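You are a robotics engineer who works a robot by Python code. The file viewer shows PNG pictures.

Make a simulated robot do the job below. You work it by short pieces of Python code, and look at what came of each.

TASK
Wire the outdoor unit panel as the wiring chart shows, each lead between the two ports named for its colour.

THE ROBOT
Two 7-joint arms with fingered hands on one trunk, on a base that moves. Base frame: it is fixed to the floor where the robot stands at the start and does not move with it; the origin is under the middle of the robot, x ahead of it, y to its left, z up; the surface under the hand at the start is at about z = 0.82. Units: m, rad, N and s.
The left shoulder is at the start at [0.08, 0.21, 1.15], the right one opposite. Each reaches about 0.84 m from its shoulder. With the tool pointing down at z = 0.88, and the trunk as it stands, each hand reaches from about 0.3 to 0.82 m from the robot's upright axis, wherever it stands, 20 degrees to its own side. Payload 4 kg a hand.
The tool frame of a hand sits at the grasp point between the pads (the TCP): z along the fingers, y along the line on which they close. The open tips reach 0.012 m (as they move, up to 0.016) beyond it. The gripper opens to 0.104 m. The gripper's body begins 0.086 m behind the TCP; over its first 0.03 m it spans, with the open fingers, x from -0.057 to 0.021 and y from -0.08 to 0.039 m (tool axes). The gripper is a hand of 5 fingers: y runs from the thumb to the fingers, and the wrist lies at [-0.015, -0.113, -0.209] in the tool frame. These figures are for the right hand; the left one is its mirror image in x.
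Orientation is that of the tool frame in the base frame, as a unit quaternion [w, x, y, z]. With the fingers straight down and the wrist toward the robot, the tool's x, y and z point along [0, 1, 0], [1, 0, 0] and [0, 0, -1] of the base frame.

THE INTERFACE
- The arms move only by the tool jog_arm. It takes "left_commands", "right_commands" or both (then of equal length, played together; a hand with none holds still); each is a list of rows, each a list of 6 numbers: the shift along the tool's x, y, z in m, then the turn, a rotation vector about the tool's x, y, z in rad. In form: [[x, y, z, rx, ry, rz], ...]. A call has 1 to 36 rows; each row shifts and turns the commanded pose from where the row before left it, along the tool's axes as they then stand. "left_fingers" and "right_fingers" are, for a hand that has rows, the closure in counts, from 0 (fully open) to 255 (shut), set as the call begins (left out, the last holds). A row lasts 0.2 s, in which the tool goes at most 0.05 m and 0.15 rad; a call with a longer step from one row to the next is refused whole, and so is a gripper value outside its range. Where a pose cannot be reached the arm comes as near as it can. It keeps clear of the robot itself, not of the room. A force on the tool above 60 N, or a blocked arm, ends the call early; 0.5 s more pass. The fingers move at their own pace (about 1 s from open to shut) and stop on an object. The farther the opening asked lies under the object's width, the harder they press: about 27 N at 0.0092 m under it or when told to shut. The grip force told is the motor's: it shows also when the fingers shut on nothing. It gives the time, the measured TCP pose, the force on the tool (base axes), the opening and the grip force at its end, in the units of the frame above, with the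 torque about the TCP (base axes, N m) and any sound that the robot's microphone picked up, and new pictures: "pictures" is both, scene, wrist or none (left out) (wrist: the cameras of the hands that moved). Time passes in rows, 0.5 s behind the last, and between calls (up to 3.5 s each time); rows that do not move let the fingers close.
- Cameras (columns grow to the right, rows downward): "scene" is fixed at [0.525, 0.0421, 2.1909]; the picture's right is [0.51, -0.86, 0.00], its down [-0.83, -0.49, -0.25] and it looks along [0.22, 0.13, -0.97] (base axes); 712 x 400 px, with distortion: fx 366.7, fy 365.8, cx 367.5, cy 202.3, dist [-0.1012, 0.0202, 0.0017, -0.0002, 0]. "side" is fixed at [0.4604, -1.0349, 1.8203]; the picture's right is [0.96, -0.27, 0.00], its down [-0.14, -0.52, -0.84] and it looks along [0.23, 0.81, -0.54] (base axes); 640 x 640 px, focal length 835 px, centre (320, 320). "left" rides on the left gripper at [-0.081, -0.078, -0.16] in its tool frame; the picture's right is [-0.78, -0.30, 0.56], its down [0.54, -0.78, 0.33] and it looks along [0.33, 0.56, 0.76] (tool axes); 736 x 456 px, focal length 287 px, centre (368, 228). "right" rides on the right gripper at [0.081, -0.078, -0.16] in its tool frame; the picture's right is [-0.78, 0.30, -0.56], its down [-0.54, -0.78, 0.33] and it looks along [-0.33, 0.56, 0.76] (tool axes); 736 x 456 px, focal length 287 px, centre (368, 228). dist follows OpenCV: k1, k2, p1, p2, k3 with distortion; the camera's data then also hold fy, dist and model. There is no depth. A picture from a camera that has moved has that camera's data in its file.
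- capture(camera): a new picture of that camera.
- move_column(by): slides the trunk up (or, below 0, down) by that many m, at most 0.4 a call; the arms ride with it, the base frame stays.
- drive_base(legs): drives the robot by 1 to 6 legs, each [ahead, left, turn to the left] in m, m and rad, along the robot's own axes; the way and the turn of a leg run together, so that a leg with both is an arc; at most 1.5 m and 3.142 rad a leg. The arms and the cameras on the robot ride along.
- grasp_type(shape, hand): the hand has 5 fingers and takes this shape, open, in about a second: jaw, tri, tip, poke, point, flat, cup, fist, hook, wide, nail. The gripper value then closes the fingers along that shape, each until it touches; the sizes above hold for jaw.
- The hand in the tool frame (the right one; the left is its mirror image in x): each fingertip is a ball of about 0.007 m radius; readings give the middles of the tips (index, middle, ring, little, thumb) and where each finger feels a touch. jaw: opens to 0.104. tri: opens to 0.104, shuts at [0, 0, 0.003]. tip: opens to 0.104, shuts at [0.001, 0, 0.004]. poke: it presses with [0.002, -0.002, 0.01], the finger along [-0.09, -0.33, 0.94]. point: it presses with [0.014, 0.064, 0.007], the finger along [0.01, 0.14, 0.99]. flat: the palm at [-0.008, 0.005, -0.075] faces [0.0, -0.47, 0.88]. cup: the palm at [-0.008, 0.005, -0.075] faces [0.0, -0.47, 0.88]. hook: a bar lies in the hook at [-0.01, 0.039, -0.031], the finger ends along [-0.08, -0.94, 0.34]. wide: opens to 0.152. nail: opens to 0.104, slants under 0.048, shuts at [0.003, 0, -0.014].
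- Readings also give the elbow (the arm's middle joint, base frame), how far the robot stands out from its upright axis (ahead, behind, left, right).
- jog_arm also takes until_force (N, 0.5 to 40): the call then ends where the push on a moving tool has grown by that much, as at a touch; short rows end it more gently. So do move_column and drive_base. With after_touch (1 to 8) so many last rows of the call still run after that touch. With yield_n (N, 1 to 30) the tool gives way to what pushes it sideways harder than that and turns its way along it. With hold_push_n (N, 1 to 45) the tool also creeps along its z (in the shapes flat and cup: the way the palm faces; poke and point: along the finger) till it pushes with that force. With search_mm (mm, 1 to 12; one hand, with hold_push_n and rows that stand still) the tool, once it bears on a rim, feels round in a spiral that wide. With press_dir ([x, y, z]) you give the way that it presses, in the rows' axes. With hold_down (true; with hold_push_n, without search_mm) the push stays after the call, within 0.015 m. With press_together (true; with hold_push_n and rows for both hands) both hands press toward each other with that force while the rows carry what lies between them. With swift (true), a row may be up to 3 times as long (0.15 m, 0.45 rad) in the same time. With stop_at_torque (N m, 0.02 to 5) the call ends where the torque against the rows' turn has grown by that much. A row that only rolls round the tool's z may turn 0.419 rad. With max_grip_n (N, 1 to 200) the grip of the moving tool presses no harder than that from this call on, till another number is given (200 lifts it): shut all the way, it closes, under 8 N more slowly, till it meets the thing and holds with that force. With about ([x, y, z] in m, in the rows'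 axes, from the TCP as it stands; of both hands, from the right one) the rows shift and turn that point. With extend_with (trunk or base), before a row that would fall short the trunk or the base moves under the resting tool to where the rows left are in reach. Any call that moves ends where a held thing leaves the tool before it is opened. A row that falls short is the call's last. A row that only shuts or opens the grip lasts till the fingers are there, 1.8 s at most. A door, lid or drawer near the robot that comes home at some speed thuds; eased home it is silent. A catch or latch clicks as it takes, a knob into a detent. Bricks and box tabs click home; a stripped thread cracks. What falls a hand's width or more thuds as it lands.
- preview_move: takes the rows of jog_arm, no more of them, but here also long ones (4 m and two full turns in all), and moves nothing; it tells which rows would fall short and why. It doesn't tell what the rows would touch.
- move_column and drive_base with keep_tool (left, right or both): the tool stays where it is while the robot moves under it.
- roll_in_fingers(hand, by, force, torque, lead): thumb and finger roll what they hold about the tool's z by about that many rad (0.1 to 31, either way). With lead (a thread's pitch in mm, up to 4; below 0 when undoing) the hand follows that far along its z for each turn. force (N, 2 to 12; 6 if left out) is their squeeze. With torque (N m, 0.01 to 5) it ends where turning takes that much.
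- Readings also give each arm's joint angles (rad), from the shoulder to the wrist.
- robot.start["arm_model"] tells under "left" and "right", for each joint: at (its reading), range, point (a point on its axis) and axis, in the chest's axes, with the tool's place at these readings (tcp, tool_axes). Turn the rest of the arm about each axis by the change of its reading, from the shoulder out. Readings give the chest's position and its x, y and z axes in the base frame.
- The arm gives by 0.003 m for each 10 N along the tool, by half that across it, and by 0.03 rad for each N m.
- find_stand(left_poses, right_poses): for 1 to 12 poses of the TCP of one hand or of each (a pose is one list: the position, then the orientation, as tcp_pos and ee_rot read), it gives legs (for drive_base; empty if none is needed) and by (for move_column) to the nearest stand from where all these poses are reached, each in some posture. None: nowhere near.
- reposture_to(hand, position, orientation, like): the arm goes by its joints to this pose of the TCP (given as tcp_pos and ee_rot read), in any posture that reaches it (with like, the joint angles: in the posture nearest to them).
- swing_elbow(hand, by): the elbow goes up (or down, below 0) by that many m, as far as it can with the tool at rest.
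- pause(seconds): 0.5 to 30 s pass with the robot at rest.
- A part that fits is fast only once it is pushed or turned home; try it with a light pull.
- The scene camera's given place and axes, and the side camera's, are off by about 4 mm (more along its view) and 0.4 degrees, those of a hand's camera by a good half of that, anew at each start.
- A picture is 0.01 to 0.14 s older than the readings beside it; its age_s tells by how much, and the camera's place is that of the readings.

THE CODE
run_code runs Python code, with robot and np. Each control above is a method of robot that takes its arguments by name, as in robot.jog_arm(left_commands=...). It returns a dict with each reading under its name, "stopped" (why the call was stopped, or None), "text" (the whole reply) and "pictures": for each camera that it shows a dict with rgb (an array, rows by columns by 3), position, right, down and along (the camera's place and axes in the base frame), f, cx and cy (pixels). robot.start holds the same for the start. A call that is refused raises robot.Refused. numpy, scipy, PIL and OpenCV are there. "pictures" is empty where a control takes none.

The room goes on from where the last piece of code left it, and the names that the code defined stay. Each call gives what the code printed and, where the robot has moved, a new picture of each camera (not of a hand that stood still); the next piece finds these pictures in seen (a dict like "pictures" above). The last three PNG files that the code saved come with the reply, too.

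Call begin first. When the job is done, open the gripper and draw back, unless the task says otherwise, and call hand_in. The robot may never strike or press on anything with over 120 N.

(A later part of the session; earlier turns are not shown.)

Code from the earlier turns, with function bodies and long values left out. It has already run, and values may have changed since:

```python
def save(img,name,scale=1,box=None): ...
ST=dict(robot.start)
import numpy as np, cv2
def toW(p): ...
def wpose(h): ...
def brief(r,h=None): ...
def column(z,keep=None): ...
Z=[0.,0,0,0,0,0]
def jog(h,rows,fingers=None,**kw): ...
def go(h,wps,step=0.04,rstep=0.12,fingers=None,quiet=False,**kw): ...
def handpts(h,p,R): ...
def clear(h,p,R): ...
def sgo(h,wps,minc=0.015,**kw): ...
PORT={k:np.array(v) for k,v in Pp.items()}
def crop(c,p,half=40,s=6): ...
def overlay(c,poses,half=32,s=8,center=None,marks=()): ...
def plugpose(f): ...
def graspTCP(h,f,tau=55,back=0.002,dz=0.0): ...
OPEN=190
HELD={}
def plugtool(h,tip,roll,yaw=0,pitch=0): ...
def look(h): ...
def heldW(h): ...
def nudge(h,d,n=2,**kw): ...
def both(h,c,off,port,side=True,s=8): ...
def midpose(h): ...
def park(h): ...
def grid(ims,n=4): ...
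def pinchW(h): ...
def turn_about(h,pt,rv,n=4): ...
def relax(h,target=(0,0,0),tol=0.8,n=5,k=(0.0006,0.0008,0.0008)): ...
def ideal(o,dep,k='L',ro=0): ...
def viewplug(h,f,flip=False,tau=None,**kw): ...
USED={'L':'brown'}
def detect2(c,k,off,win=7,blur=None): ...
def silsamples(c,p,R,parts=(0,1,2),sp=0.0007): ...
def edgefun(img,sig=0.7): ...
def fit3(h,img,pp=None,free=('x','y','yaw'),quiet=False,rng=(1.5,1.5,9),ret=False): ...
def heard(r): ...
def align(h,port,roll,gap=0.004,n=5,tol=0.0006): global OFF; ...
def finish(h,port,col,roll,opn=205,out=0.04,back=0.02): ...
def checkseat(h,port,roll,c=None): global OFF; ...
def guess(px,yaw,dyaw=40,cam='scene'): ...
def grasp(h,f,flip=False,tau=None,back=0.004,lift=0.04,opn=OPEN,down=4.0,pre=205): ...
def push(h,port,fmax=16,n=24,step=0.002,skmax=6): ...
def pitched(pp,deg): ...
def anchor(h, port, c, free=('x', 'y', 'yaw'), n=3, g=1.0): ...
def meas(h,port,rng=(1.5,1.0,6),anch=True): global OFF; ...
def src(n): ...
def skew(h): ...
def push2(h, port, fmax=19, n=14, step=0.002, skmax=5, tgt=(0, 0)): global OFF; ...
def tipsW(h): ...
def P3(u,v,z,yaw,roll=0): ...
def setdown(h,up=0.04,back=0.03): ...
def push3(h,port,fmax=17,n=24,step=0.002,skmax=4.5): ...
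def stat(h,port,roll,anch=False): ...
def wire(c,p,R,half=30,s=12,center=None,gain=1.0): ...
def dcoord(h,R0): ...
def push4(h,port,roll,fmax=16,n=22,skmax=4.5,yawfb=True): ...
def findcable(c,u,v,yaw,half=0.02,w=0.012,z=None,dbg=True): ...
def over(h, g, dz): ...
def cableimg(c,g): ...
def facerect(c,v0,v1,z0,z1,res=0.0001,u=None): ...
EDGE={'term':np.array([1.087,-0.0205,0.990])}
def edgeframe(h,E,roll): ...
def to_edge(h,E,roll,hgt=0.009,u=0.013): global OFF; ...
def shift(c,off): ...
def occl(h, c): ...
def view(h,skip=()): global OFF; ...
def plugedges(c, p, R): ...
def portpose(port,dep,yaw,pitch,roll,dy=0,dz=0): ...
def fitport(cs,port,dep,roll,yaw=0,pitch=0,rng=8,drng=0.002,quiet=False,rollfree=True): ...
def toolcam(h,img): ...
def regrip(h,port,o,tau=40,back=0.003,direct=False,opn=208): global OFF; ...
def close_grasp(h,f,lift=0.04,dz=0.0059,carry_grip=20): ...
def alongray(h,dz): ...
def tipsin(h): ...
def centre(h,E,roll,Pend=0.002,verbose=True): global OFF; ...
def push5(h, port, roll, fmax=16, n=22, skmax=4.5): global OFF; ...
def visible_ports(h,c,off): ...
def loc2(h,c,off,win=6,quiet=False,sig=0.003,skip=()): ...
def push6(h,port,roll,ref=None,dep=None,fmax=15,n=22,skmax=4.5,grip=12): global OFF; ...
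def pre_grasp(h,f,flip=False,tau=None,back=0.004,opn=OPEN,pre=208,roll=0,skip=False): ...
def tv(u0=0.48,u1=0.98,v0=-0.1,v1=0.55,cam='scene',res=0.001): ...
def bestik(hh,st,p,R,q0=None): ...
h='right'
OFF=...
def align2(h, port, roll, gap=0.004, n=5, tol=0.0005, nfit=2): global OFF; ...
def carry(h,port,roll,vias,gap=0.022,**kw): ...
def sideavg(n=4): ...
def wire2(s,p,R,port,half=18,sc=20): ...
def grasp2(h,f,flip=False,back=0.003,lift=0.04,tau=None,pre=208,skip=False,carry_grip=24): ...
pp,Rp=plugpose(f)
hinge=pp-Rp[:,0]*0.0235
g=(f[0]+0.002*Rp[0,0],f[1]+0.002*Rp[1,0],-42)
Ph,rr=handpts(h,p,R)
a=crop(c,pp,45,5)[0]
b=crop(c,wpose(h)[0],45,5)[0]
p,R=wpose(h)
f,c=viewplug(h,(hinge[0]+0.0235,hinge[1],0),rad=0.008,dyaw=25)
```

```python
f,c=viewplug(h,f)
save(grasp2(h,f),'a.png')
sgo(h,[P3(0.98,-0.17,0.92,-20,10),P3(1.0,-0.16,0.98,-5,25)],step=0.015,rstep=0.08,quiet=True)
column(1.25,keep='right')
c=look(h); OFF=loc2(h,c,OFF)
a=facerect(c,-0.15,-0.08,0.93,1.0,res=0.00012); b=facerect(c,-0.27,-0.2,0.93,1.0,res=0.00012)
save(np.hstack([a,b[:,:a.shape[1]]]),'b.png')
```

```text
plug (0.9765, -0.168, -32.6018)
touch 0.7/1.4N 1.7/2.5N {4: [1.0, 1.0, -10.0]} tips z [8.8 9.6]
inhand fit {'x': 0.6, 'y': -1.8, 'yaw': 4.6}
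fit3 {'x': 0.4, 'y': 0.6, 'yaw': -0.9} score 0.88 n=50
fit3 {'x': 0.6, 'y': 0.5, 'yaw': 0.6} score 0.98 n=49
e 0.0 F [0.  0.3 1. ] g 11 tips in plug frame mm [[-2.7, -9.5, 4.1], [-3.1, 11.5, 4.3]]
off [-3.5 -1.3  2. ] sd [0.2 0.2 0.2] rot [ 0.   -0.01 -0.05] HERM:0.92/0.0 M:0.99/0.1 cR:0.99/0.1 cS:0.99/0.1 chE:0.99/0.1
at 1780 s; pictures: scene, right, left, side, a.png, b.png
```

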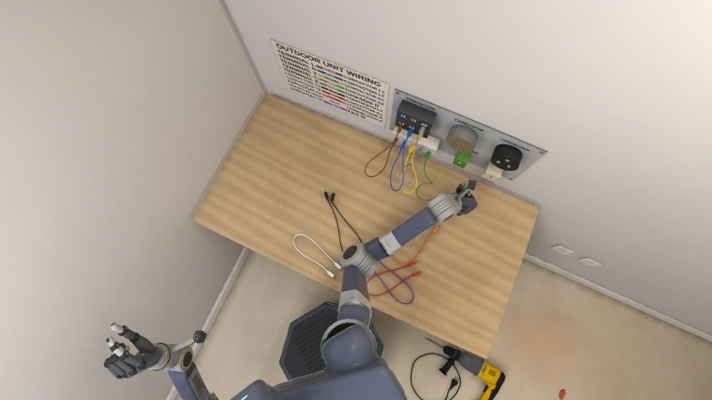

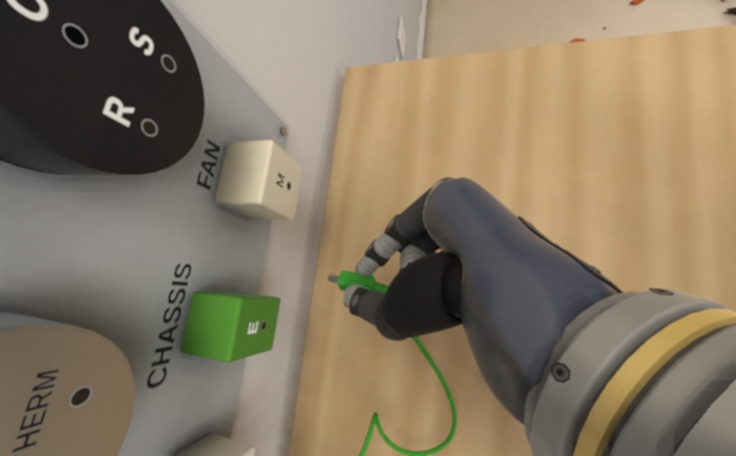

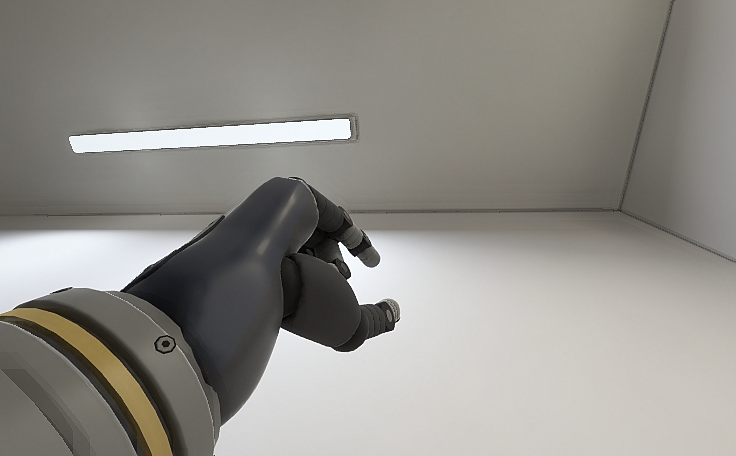

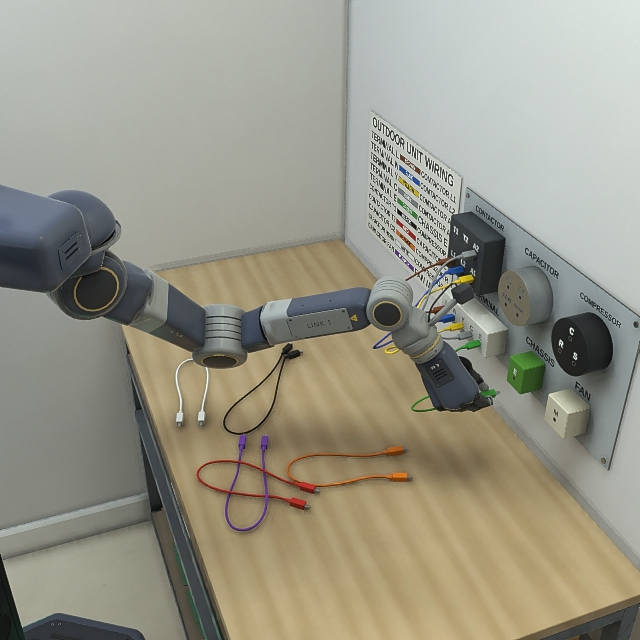

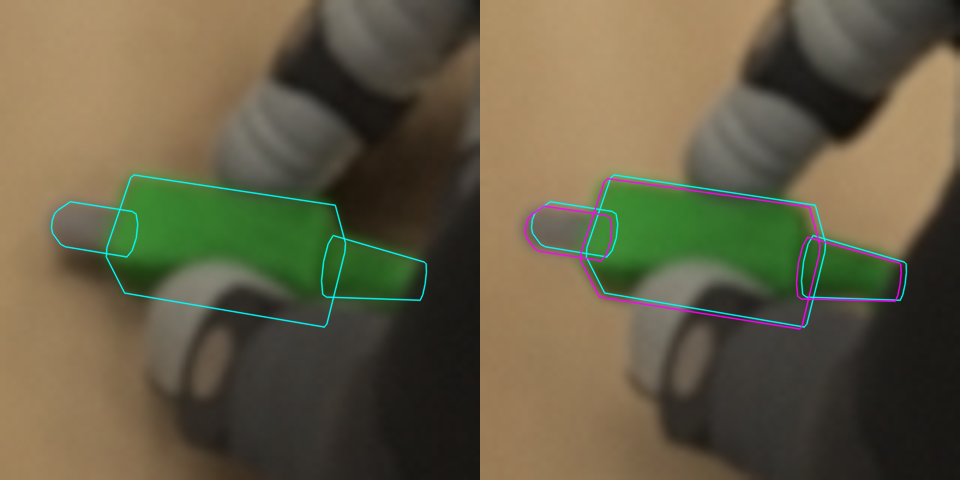

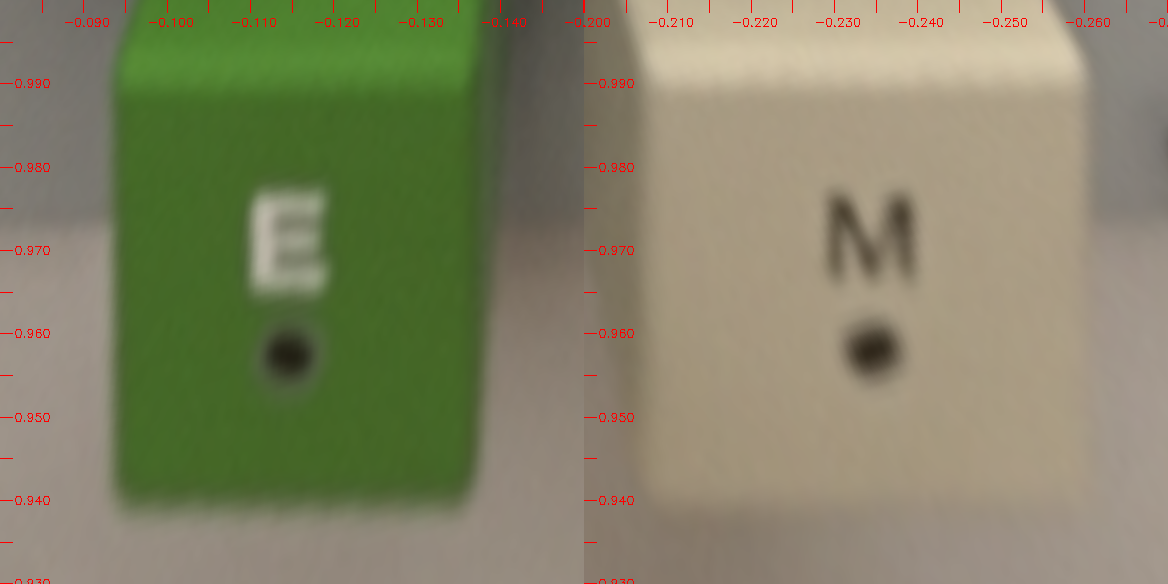

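```python
import inspect,glob,os
import re
os.chdir('/workdir/runs/start0') if os.path.isdir('/workdir/runs/start0') else None
files=sorted(glob.glob('lib*.py'),key=lambda s:int(re.findall(r'\d+',s)[0]) if re.findall(r'\d+',s) else 0)
def src(name):
    out=None
    for f in files:
        t=open(f).read()
        m=list(re.finditer(r'^def '+name+r'\(.*?(?=^\S|\Z)',t,flags=re.S|re.M))
        if m:
            s=m[-1].start()
            rest=t[s:]
            lines=rest.split('\n'); o=[lines[0]]
            for l in lines[1:]:
                if l and not l[0].isspace(): break
                o.append(l)
            out=(f,'\n'.join(o))
    return out
for fn in ['centre','carry','align2','push6','finish','grasp2','viewplug','setdown','pre_grasp','over','plugtool','P3','sgo','go','tv']:
    r=src(fn)
    print('#',r[0] if r else None); print(r[1] if r else fn+' none')
```

```text
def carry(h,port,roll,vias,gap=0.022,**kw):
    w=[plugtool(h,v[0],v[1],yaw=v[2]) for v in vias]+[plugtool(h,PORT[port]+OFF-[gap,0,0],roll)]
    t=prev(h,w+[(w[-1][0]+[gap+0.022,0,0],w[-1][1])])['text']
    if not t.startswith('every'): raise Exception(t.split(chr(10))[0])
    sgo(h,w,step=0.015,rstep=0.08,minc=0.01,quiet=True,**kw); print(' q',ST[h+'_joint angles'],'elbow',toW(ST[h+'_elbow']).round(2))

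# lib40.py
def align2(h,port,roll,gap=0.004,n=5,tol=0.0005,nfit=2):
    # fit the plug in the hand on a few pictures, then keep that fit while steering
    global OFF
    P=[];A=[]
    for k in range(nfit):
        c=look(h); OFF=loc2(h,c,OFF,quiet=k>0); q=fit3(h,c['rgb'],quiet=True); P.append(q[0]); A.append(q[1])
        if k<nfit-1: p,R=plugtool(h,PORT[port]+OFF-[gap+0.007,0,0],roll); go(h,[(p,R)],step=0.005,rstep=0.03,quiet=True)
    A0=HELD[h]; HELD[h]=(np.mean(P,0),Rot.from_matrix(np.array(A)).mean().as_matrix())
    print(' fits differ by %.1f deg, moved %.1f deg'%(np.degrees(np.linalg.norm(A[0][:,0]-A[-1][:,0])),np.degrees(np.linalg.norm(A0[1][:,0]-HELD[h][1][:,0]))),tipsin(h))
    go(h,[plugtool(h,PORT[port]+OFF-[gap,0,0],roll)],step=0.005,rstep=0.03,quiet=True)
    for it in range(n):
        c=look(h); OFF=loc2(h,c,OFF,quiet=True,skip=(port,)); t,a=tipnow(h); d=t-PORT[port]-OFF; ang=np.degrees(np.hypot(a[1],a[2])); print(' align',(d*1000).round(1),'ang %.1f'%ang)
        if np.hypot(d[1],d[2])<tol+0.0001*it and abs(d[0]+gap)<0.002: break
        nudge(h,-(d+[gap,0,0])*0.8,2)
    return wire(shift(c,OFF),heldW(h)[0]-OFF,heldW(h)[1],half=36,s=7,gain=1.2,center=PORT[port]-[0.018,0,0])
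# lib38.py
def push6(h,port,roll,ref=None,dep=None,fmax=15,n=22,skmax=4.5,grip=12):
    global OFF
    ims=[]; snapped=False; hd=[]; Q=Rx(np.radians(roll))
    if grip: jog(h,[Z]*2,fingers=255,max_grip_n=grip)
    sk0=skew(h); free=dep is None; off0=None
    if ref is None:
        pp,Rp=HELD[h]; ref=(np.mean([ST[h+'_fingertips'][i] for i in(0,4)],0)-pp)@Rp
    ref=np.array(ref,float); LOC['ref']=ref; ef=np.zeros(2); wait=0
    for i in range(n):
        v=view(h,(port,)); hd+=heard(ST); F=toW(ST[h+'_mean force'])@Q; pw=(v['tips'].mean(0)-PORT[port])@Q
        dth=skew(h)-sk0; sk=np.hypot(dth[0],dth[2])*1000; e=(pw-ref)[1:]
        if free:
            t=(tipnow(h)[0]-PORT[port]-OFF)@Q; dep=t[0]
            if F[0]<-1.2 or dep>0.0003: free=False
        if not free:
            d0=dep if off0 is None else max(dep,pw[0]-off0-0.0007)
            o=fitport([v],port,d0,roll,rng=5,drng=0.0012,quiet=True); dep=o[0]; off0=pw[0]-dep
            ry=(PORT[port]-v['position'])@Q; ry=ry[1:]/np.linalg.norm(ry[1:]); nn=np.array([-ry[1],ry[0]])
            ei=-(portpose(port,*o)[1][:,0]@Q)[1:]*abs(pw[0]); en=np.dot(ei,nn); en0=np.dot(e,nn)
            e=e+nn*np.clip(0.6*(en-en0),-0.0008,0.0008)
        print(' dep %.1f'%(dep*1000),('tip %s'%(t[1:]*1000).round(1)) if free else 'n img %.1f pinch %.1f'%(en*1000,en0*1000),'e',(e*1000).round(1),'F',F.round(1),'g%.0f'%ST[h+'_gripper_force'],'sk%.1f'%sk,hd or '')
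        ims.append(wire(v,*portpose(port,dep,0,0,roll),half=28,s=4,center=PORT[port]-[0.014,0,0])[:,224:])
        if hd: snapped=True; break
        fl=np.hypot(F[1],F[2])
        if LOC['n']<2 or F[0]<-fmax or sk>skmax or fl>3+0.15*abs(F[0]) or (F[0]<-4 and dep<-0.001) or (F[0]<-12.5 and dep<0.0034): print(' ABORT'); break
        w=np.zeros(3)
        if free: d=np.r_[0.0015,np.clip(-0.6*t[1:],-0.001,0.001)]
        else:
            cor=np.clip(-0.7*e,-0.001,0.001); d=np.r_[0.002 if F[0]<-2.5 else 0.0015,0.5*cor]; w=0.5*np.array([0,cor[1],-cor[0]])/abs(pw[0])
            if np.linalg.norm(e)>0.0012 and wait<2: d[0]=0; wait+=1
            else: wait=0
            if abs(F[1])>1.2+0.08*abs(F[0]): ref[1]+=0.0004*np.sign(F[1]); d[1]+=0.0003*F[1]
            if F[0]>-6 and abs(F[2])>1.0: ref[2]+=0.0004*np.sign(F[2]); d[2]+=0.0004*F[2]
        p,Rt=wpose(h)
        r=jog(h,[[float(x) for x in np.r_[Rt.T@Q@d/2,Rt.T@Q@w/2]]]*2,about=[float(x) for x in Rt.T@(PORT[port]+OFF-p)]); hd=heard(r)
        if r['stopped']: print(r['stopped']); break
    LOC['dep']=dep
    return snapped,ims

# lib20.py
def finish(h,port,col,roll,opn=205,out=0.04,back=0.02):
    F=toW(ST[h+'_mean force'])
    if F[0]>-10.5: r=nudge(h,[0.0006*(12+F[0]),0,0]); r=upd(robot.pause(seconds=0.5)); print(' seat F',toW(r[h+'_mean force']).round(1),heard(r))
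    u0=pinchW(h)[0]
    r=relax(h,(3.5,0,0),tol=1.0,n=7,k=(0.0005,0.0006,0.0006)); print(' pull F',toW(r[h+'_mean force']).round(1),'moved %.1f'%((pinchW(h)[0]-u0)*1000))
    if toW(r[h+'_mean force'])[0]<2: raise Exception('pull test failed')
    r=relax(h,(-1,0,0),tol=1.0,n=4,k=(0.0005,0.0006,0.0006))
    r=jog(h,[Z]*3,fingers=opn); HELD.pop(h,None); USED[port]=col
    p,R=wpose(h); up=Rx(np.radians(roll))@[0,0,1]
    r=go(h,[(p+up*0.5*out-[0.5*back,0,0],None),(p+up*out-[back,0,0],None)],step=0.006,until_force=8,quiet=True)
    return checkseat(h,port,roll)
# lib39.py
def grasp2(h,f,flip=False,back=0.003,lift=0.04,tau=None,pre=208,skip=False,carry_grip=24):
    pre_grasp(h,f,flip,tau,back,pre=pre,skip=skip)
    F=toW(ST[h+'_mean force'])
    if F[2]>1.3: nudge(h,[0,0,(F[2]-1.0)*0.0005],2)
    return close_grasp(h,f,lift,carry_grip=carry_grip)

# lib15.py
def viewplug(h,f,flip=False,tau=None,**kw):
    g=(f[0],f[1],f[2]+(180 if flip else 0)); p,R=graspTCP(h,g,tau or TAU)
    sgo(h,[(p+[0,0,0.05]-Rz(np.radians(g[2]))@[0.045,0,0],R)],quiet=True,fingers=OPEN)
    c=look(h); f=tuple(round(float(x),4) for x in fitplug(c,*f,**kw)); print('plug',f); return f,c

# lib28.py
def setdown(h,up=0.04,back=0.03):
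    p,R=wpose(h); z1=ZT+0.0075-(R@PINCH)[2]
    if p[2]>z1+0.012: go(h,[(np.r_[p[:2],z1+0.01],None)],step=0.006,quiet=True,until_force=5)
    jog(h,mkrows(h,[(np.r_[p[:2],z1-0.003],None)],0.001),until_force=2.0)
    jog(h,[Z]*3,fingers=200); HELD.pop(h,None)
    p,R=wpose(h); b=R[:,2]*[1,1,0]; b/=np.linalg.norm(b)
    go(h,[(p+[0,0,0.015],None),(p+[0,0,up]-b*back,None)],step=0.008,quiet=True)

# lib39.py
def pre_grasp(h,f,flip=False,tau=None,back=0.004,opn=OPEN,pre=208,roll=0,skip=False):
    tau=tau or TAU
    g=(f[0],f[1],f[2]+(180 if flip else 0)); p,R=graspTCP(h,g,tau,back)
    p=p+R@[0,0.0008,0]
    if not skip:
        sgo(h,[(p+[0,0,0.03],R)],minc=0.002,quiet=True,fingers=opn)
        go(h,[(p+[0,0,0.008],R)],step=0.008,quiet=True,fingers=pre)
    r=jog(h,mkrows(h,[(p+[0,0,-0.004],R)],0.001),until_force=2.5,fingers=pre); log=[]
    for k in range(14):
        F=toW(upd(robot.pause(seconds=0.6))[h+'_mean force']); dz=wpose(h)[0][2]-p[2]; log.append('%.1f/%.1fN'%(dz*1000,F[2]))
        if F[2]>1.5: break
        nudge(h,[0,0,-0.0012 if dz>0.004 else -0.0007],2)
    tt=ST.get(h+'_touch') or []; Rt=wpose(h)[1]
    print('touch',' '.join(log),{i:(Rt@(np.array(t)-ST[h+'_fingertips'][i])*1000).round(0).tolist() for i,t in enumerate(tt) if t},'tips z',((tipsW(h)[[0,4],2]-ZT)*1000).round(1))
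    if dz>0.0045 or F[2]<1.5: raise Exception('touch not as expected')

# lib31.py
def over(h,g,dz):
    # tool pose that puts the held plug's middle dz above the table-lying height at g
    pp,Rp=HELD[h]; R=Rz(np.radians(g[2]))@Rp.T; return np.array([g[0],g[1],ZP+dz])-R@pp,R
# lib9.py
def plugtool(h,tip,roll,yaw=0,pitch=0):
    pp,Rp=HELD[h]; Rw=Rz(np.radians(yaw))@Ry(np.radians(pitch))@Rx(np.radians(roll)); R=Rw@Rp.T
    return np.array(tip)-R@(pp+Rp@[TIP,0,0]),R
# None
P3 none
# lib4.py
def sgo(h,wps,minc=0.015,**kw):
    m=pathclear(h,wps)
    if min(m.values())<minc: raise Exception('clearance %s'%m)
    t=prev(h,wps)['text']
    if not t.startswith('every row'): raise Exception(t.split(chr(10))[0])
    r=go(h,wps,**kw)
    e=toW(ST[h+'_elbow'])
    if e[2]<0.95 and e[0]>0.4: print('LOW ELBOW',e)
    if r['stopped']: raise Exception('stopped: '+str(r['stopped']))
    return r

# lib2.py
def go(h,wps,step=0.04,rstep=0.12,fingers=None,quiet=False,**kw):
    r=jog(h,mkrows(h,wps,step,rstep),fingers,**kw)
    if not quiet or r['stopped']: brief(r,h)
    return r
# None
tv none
at 1780 s; pictures: none, as the robot has not moved
```

```python
for fn in ['centre','close_grasp','graspTCP','fit3','tipsin','look','view','fitport','regrip','push2','turn_about','checkseat','column','drive_to','park','midpose','heldW','toprect','FIX','save','fitplug','jog','mkrows','nudge','relax','pathclear']:
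    r=src(fn)
    print('#',r[0] if r else None); print(r[1] if r else fn+' none')
```

```text
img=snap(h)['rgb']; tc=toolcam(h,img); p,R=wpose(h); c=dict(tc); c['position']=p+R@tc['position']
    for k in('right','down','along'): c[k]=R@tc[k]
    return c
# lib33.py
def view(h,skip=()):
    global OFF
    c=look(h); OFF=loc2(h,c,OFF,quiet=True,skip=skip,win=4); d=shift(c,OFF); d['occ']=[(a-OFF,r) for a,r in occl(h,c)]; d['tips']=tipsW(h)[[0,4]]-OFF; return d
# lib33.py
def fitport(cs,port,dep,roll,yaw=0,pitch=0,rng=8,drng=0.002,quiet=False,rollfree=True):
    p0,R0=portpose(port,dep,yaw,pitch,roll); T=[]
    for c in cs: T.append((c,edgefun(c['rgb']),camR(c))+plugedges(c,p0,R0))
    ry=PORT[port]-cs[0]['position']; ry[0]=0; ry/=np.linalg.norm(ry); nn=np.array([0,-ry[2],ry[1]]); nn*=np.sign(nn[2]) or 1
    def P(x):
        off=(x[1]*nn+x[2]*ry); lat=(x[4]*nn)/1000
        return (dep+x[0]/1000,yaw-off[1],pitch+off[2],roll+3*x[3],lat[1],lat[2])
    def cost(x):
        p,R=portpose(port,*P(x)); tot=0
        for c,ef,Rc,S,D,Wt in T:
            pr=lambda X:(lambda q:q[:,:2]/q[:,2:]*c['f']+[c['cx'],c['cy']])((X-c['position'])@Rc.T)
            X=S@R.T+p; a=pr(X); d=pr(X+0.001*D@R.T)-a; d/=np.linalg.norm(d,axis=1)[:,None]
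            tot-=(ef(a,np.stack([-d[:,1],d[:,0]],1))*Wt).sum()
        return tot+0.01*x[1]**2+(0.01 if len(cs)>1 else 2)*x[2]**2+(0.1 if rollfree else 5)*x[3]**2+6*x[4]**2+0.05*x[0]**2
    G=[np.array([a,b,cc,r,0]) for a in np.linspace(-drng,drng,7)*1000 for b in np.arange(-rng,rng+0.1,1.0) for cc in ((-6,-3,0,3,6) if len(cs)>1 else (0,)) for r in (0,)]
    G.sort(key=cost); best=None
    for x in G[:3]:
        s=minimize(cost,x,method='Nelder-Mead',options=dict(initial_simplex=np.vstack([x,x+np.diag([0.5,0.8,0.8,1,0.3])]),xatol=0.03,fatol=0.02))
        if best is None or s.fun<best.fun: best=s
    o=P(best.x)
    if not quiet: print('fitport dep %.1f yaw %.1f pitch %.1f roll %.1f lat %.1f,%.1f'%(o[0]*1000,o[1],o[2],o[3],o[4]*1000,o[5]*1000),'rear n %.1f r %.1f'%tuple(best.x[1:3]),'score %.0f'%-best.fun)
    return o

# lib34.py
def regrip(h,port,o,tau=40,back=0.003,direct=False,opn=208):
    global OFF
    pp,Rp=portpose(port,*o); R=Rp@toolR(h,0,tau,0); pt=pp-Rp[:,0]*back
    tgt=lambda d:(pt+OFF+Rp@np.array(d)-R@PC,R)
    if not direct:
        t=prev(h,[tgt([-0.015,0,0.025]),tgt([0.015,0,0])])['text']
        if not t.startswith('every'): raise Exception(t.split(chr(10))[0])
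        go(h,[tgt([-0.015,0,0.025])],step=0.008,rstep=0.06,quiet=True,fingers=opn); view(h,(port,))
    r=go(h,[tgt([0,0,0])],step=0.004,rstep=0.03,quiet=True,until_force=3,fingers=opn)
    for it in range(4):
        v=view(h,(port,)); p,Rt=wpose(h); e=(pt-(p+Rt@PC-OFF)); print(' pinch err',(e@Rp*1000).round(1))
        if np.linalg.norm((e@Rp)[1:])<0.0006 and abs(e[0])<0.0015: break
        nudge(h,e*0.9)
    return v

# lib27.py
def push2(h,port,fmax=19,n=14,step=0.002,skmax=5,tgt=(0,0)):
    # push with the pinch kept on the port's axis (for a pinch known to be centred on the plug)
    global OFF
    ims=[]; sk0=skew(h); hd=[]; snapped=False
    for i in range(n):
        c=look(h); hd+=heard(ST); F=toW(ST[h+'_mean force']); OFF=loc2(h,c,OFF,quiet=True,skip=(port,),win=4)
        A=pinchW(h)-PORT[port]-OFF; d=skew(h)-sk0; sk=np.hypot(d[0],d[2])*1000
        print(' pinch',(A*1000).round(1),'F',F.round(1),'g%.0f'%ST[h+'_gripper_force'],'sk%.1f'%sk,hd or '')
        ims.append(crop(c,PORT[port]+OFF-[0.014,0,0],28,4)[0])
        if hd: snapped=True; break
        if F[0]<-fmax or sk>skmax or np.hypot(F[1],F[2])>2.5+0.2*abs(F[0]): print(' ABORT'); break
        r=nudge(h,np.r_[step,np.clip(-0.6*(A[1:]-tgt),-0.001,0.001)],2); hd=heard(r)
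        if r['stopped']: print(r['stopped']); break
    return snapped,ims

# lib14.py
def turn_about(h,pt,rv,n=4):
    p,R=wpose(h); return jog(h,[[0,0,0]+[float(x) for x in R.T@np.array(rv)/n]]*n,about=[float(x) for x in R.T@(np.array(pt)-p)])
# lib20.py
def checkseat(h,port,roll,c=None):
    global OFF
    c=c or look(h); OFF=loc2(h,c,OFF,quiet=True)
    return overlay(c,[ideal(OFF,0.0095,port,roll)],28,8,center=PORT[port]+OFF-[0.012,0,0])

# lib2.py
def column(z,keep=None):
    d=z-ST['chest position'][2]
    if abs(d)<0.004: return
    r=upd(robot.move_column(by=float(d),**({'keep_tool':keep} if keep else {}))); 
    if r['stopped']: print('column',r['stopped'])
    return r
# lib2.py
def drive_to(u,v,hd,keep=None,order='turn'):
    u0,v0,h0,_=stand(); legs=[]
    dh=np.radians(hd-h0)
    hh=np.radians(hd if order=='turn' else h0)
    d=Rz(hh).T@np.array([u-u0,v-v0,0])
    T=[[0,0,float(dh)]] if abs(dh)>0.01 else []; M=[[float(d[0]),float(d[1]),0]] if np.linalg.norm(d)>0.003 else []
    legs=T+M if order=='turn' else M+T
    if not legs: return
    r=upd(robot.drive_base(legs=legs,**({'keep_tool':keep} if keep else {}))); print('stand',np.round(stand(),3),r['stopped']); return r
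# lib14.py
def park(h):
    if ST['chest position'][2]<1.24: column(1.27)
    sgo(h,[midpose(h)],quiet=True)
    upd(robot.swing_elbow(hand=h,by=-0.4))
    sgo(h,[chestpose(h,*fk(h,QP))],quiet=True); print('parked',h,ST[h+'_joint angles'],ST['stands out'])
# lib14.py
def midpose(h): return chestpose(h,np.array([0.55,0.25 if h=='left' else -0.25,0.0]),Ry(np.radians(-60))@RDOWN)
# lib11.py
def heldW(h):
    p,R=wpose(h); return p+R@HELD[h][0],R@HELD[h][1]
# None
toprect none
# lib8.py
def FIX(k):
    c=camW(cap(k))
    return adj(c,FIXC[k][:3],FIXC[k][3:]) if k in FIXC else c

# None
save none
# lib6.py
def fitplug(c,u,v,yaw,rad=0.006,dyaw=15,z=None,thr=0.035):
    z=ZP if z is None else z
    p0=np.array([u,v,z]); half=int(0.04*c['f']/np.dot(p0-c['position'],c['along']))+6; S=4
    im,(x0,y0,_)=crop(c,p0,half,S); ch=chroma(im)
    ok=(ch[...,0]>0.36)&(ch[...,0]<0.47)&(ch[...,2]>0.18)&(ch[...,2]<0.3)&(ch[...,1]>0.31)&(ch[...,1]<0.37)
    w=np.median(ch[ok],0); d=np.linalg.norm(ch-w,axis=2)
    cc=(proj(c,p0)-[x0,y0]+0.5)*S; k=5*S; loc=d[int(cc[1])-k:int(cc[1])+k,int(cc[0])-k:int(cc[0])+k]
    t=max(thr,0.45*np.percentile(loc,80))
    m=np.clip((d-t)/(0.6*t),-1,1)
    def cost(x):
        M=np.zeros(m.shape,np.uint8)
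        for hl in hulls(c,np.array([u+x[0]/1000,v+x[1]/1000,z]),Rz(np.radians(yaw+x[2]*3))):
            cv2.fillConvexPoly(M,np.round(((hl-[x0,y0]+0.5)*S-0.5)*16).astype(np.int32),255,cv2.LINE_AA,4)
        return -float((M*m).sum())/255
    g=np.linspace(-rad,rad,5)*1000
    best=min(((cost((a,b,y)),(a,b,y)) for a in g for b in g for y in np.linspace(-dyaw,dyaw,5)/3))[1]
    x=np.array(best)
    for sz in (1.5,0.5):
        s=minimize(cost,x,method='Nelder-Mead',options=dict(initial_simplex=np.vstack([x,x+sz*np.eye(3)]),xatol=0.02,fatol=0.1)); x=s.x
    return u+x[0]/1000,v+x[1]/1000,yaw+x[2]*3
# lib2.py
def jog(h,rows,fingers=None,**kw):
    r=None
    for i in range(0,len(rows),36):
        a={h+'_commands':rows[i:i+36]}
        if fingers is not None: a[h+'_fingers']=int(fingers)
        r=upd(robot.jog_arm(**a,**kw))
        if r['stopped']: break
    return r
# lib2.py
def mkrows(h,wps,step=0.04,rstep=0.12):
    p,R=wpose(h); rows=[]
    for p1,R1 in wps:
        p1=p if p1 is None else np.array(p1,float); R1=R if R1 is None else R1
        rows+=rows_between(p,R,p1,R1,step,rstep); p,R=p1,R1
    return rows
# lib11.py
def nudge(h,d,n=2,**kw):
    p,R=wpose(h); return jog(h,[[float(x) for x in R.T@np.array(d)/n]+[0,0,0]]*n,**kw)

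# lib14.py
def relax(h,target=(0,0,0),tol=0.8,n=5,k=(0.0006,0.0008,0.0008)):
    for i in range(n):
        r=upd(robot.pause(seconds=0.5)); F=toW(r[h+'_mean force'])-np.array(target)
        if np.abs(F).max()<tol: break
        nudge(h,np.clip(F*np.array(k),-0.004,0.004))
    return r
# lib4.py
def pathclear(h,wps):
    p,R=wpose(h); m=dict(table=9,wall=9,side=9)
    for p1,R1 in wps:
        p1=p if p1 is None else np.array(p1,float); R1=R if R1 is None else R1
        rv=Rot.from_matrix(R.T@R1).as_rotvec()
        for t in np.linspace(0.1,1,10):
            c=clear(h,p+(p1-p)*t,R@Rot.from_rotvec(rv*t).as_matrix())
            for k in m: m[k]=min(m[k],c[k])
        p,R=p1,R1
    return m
at 1780 s; pictures: none, as the robot has not moved
```

```python
for fn in ['centre','close_grasp','graspTCP','fit3','tipsin']:
    r=src(fn)
    print('#',r[0] if r else None); print(r[1] if r else fn+' none')
```

```text
# lib36.py
# lib35.py
# lib6.py
# lib18.py
# lib36.py
at 1780 s; pictures: none, as the robot has not moved
```

```python
print(src('to_edge')[1]); print(src('edgeframe')[1])
EDGE['ch']=np.array([1.087,-0.1365,0.990])
print(tipsin(h), heldW(h)[0].round(3))
r=sgo(h,[plugtool(h,(1.05,-0.16,1.01),45)],step=0.012,rstep=0.06,quiet=True,minc=0.01)
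c=look(h); HELD[h]=fit3(h,c['rgb']); print(tipsin(h), toW(ST[h+'_mean force']).round(1) if ST.get(h+'_mean force') is not None else None)
save(wire(c,*heldW(h),half=32,s=7,gain=1.3),'a.png')
```

```text
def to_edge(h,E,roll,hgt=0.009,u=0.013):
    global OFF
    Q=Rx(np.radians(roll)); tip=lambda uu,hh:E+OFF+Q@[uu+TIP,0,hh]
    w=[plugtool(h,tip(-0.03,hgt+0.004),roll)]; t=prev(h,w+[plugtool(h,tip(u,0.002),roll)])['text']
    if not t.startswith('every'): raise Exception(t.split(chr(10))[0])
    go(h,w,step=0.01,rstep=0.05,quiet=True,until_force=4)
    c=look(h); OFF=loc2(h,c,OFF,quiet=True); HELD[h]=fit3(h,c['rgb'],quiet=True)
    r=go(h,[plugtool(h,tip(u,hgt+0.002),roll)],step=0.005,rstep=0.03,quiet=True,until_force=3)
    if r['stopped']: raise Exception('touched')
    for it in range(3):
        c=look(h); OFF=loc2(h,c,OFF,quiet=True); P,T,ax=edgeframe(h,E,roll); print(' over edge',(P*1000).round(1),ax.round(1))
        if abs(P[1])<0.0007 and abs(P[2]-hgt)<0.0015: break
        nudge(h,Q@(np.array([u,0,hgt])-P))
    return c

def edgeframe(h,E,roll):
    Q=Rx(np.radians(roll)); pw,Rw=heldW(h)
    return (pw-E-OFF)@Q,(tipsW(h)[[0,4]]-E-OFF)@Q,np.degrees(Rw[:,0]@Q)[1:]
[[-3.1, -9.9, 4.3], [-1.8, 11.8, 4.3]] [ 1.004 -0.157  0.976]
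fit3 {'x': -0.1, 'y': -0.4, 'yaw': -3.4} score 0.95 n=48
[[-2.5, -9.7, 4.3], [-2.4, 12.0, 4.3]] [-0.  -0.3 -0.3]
at 1782 s; pictures: scene, right, side, a.png
```

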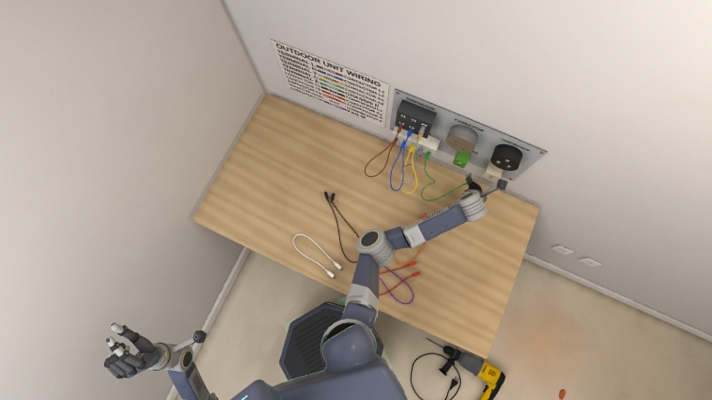

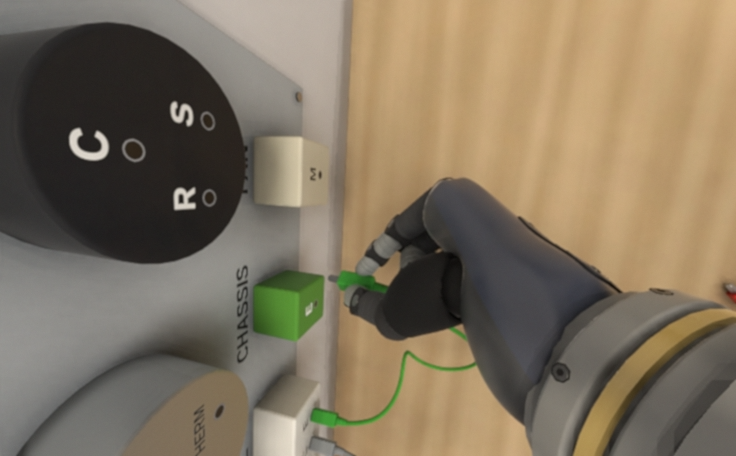

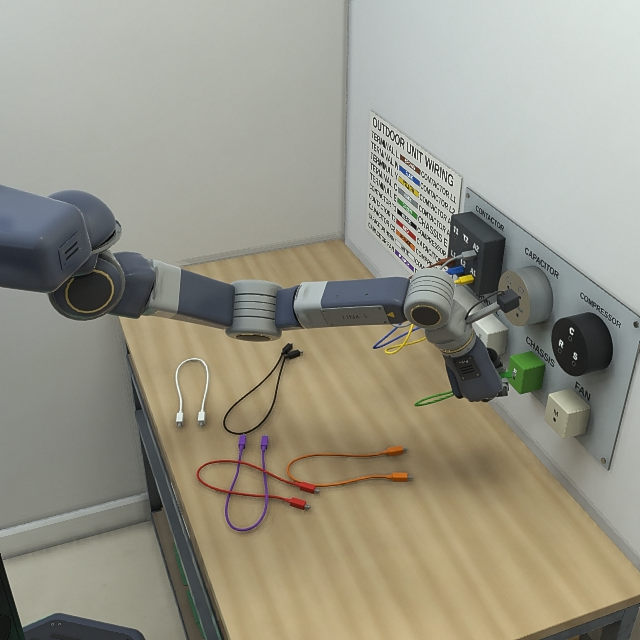

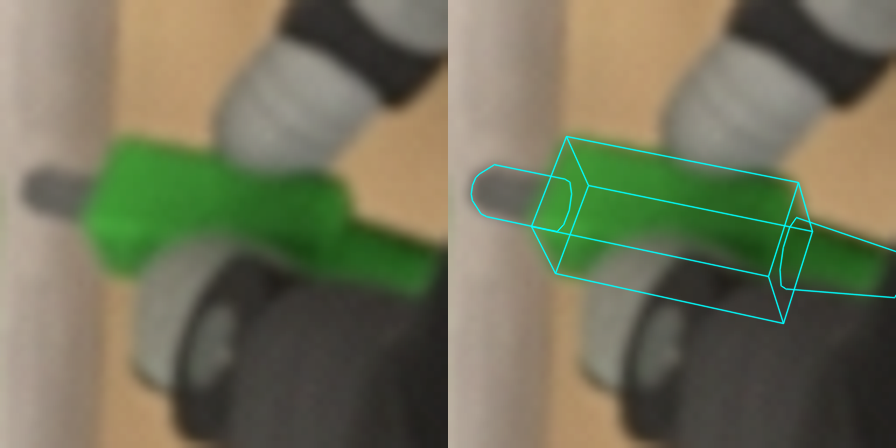

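```python
im=centre(h,EDGE['ch'],45); save(im,'a.png')
```

```text
over edge [13.2  0.7 10.4] [ 0.3 -0.4]
 over edge [13.4 -0.6  8.7] [ 0.3 -0.4]
  -0.6/8.8/0.1N -0.3/6.9/-0.0N 0.2/5.8/2.4N 0.4/5.8/3.4N 0.5/5.1/3.4N 0.2/4.5/3.1N 0.2/3.6/3.2N 0.0/3.6/3.5N 0.0/3.6/3.1N 0.2/0.6/3.3N  slid 4.4
fit3 {'x': 2.2, 'y': -0.7, 'yaw': -0.1} score 0.86 n=57
 tips in plug frame mm [[-4.5, -9.5, -0.4], [-4.8, 13.0, -0.7]]
at 1809 s; pictures: scene, right, side, a.png
```

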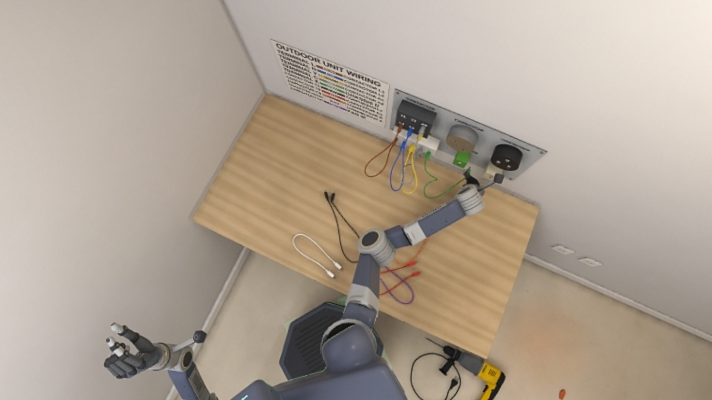

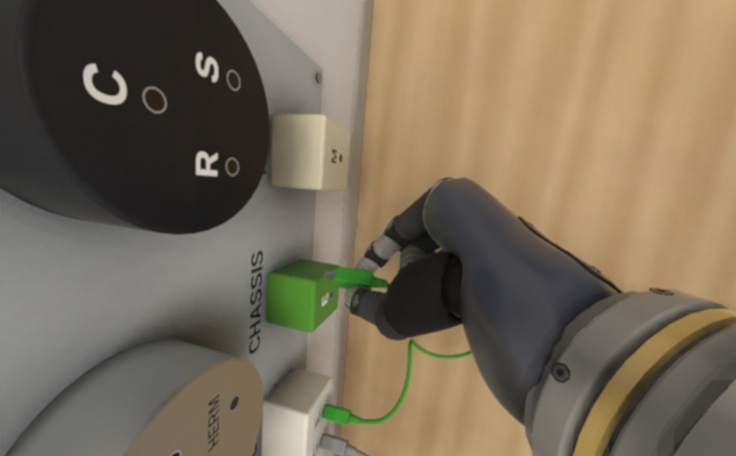

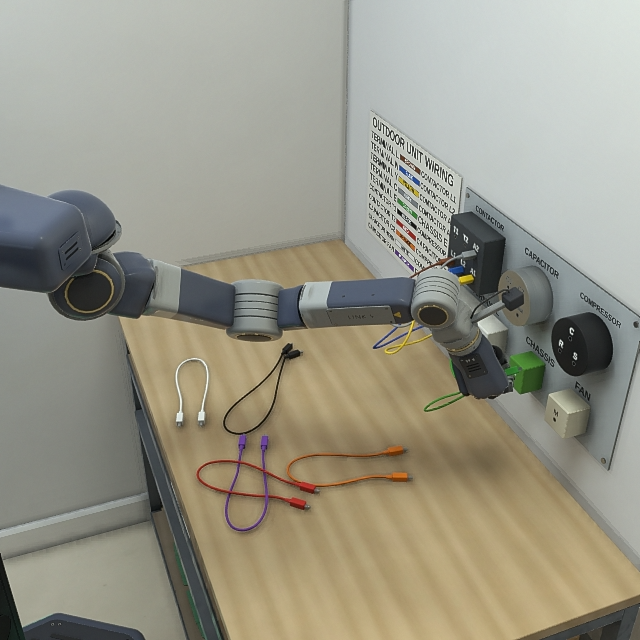

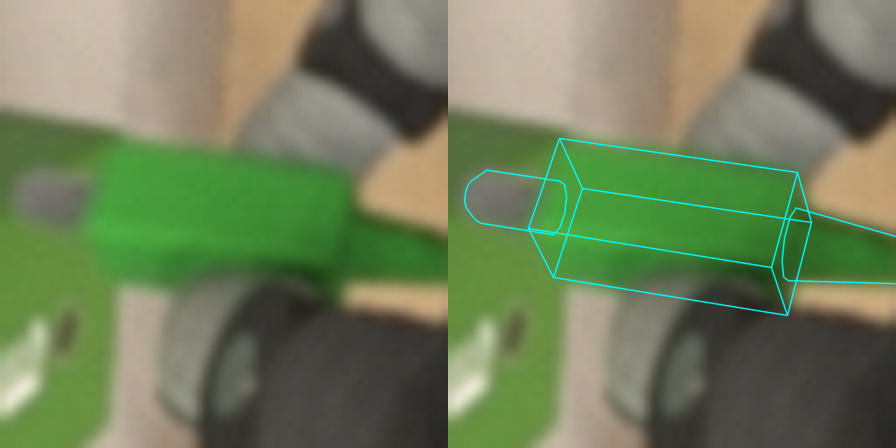

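```python
roll=25
carry(h,'chE',roll,[(PORT['chE']+OFF+[-0.035,-0.005,0.02],35,0)])
im=align2(h,'chE',roll); save(im,'a.png')
```

```text
q [0.658, 0.908, 0.803, 1.119, -0.719, -1.124, 1.637] elbow [0.62 0.06 1.06]
off [-0.6 -1.3  1.2] sd [0.2 0.2 0.2] rot [ 0.02 -0.04  0.02] FAN:0.97/0.1 HERM:0.87/0.1 M:0.99/0.1 chE:0.98/0.1
 fits differ by 0.0 deg, moved 0.3 deg [[-4.2, -9.6, -0.4], [-4.4, 13.0, -0.7]]
 align [-3.5  0.3  0.4] ang 0.3
at 1814 s; pictures: scene, right, side, a.png
```

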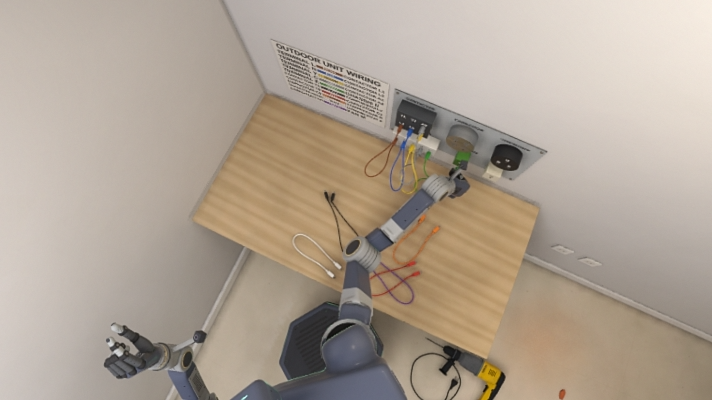

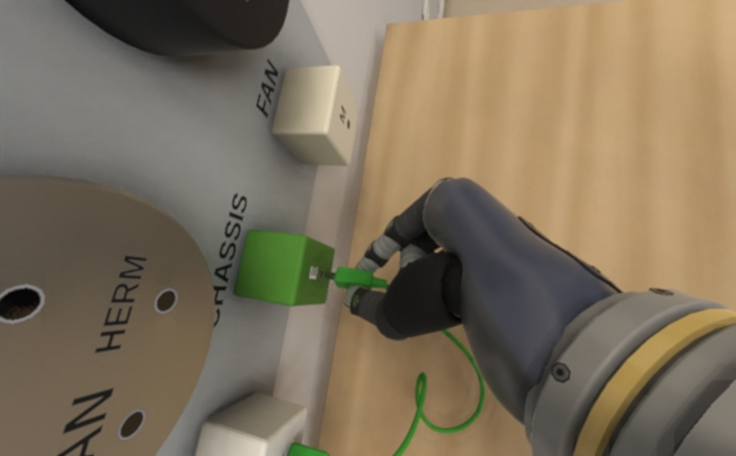

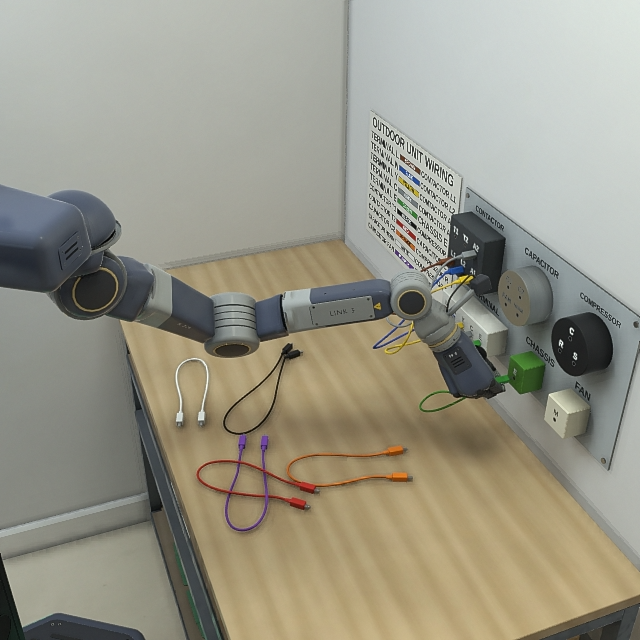

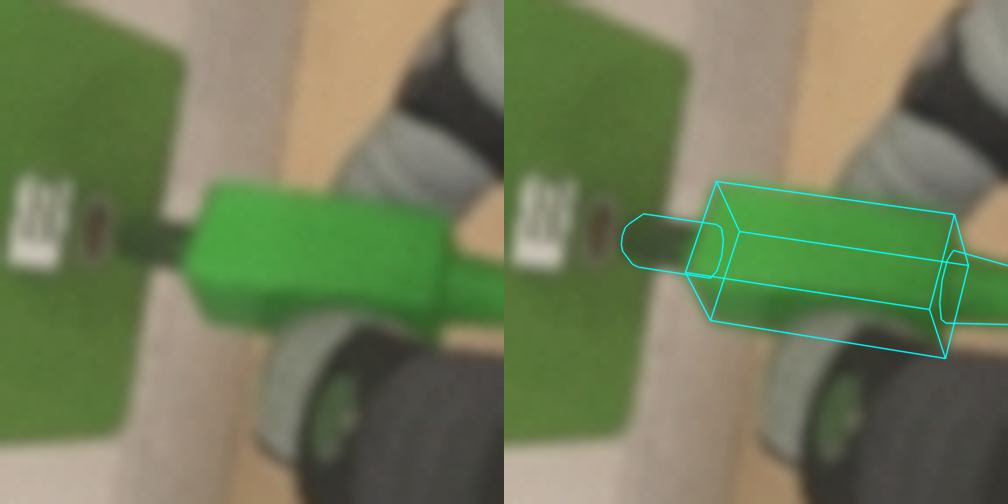

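```python
sn,ims=push6(h,'chE',roll); print(sn); save(grid(ims[-8:]),'a.png')
```

```text
dep -3.5 tip [0.5 0.1] e [0.3 0.1] F [ 0.  -0.2 -0.2] g6 sk0.0 
 dep -2.3 tip [-0.7  0. ] e [-0.7 -0.6] F [ 0.1 -0.1 -0.5] g6 sk2.0 
 dep -1.7 tip [-0.4 -0.5] e [-0.5 -1.2] F [-0.4 -0.4 -0. ] g5 sk2.0 
 dep -0.2 tip [-0.4 -0.9] e [-1.1 -1.6] F [ 0.  -0.3 -0.6] g5 sk2.2 
 dep 0.6 n img -0.2 pinch -0.5 e [-0.5 -0.4] F [-1.9 -0.5 -0.5] g5 sk2.2 
 dep 2.1 n img 0.1 pinch 0.6 e [0.5 0.3] F [-3.  -0.1 -0.5] g12 sk1.2 
 dep 2.9 n img -1.1 pinch -0.8 e [-0.6  1.1] F [-3.8 -0.1 -0.1] g12 sk1.2 
 dep 3.2 n img 0.2 pinch 0.5 e [ 0.2 -0.4] F [-4.6 -0.7 -0.5] g12 sk1.2 
 dep 3.7 n img 0.0 pinch 0.2 e [0.3 0.4] F [-6.1  0.1 -1.1] g12 sk1.2 
 dep 4.6 n img -0.4 pinch -1.0 e [-0.6  0.2] F [-8.6 -0.  -1.2] g12 sk1.4 
 dep 5.2 n img -0.1 pinch -0.9 e [-0.6 -0.2] F [-11.1  -0.   -1.5] g12 sk1.3 
 dep 8.9 n img 0.6 pinch -0.2 e [-0.1 -0.9] F [-8.8 -0.6 -1.6] g12 sk1.3 ['heard: snap']
True
at 1828 s; pictures: scene, right, side, a.png
```

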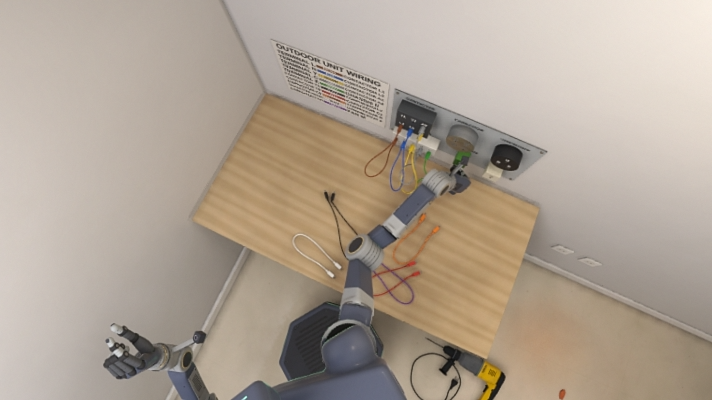

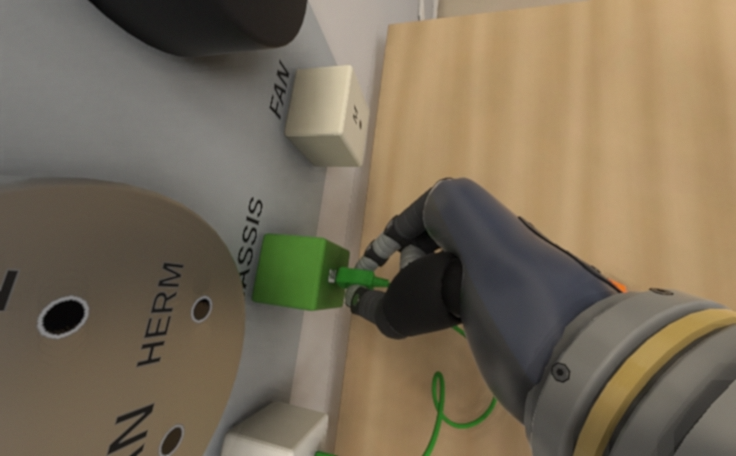

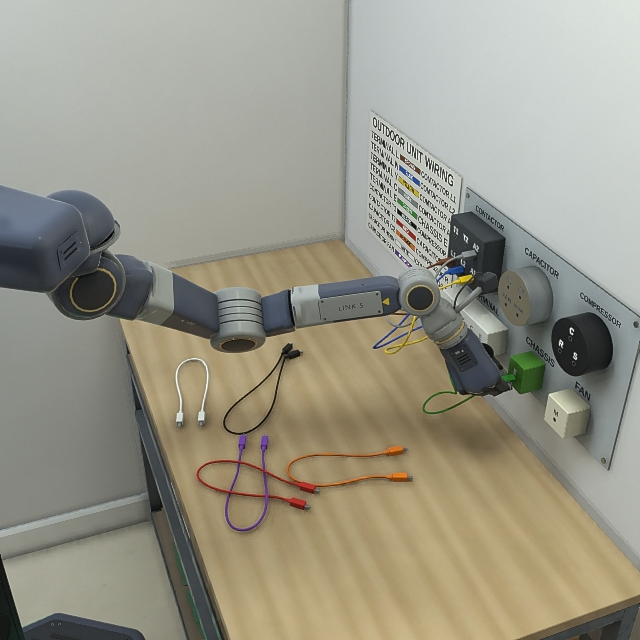

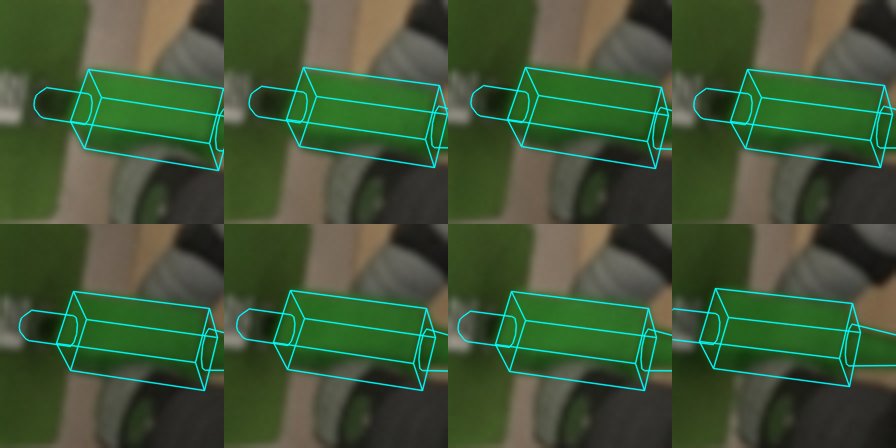

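```python
im=finish(h,'chE','green',roll,opn=210,out=0.03,back=0.015); save(im,'a.png')
p,R=wpose(h)
sgo(h,[(p+[-0.05,-0.03,0.03],None),P3(0.92,-0.22,1.08,0,10)],step=0.015,rstep=0.08,quiet=True)
column(1.29)
save(tv(0.48,1.10,-0.40,0.40,'side'),'b.png'); print(USED)
```

```text
seat F [-10.5   0.4  -2.1] []
 pull F [ 4.2 -0.6  0.6] moved -3.0
{'L': 'brown', 'L1': 'brown', 'N': 'blue', 'L2': 'blue', 'Y': 'yellow', 'A1': 'yellow', 'C': 'grey', 'A2': 'grey', 'E': 'green', 'chE': 'green'}
at 1843 s; pictures: scene, right, left, side, a.png, b.png
```

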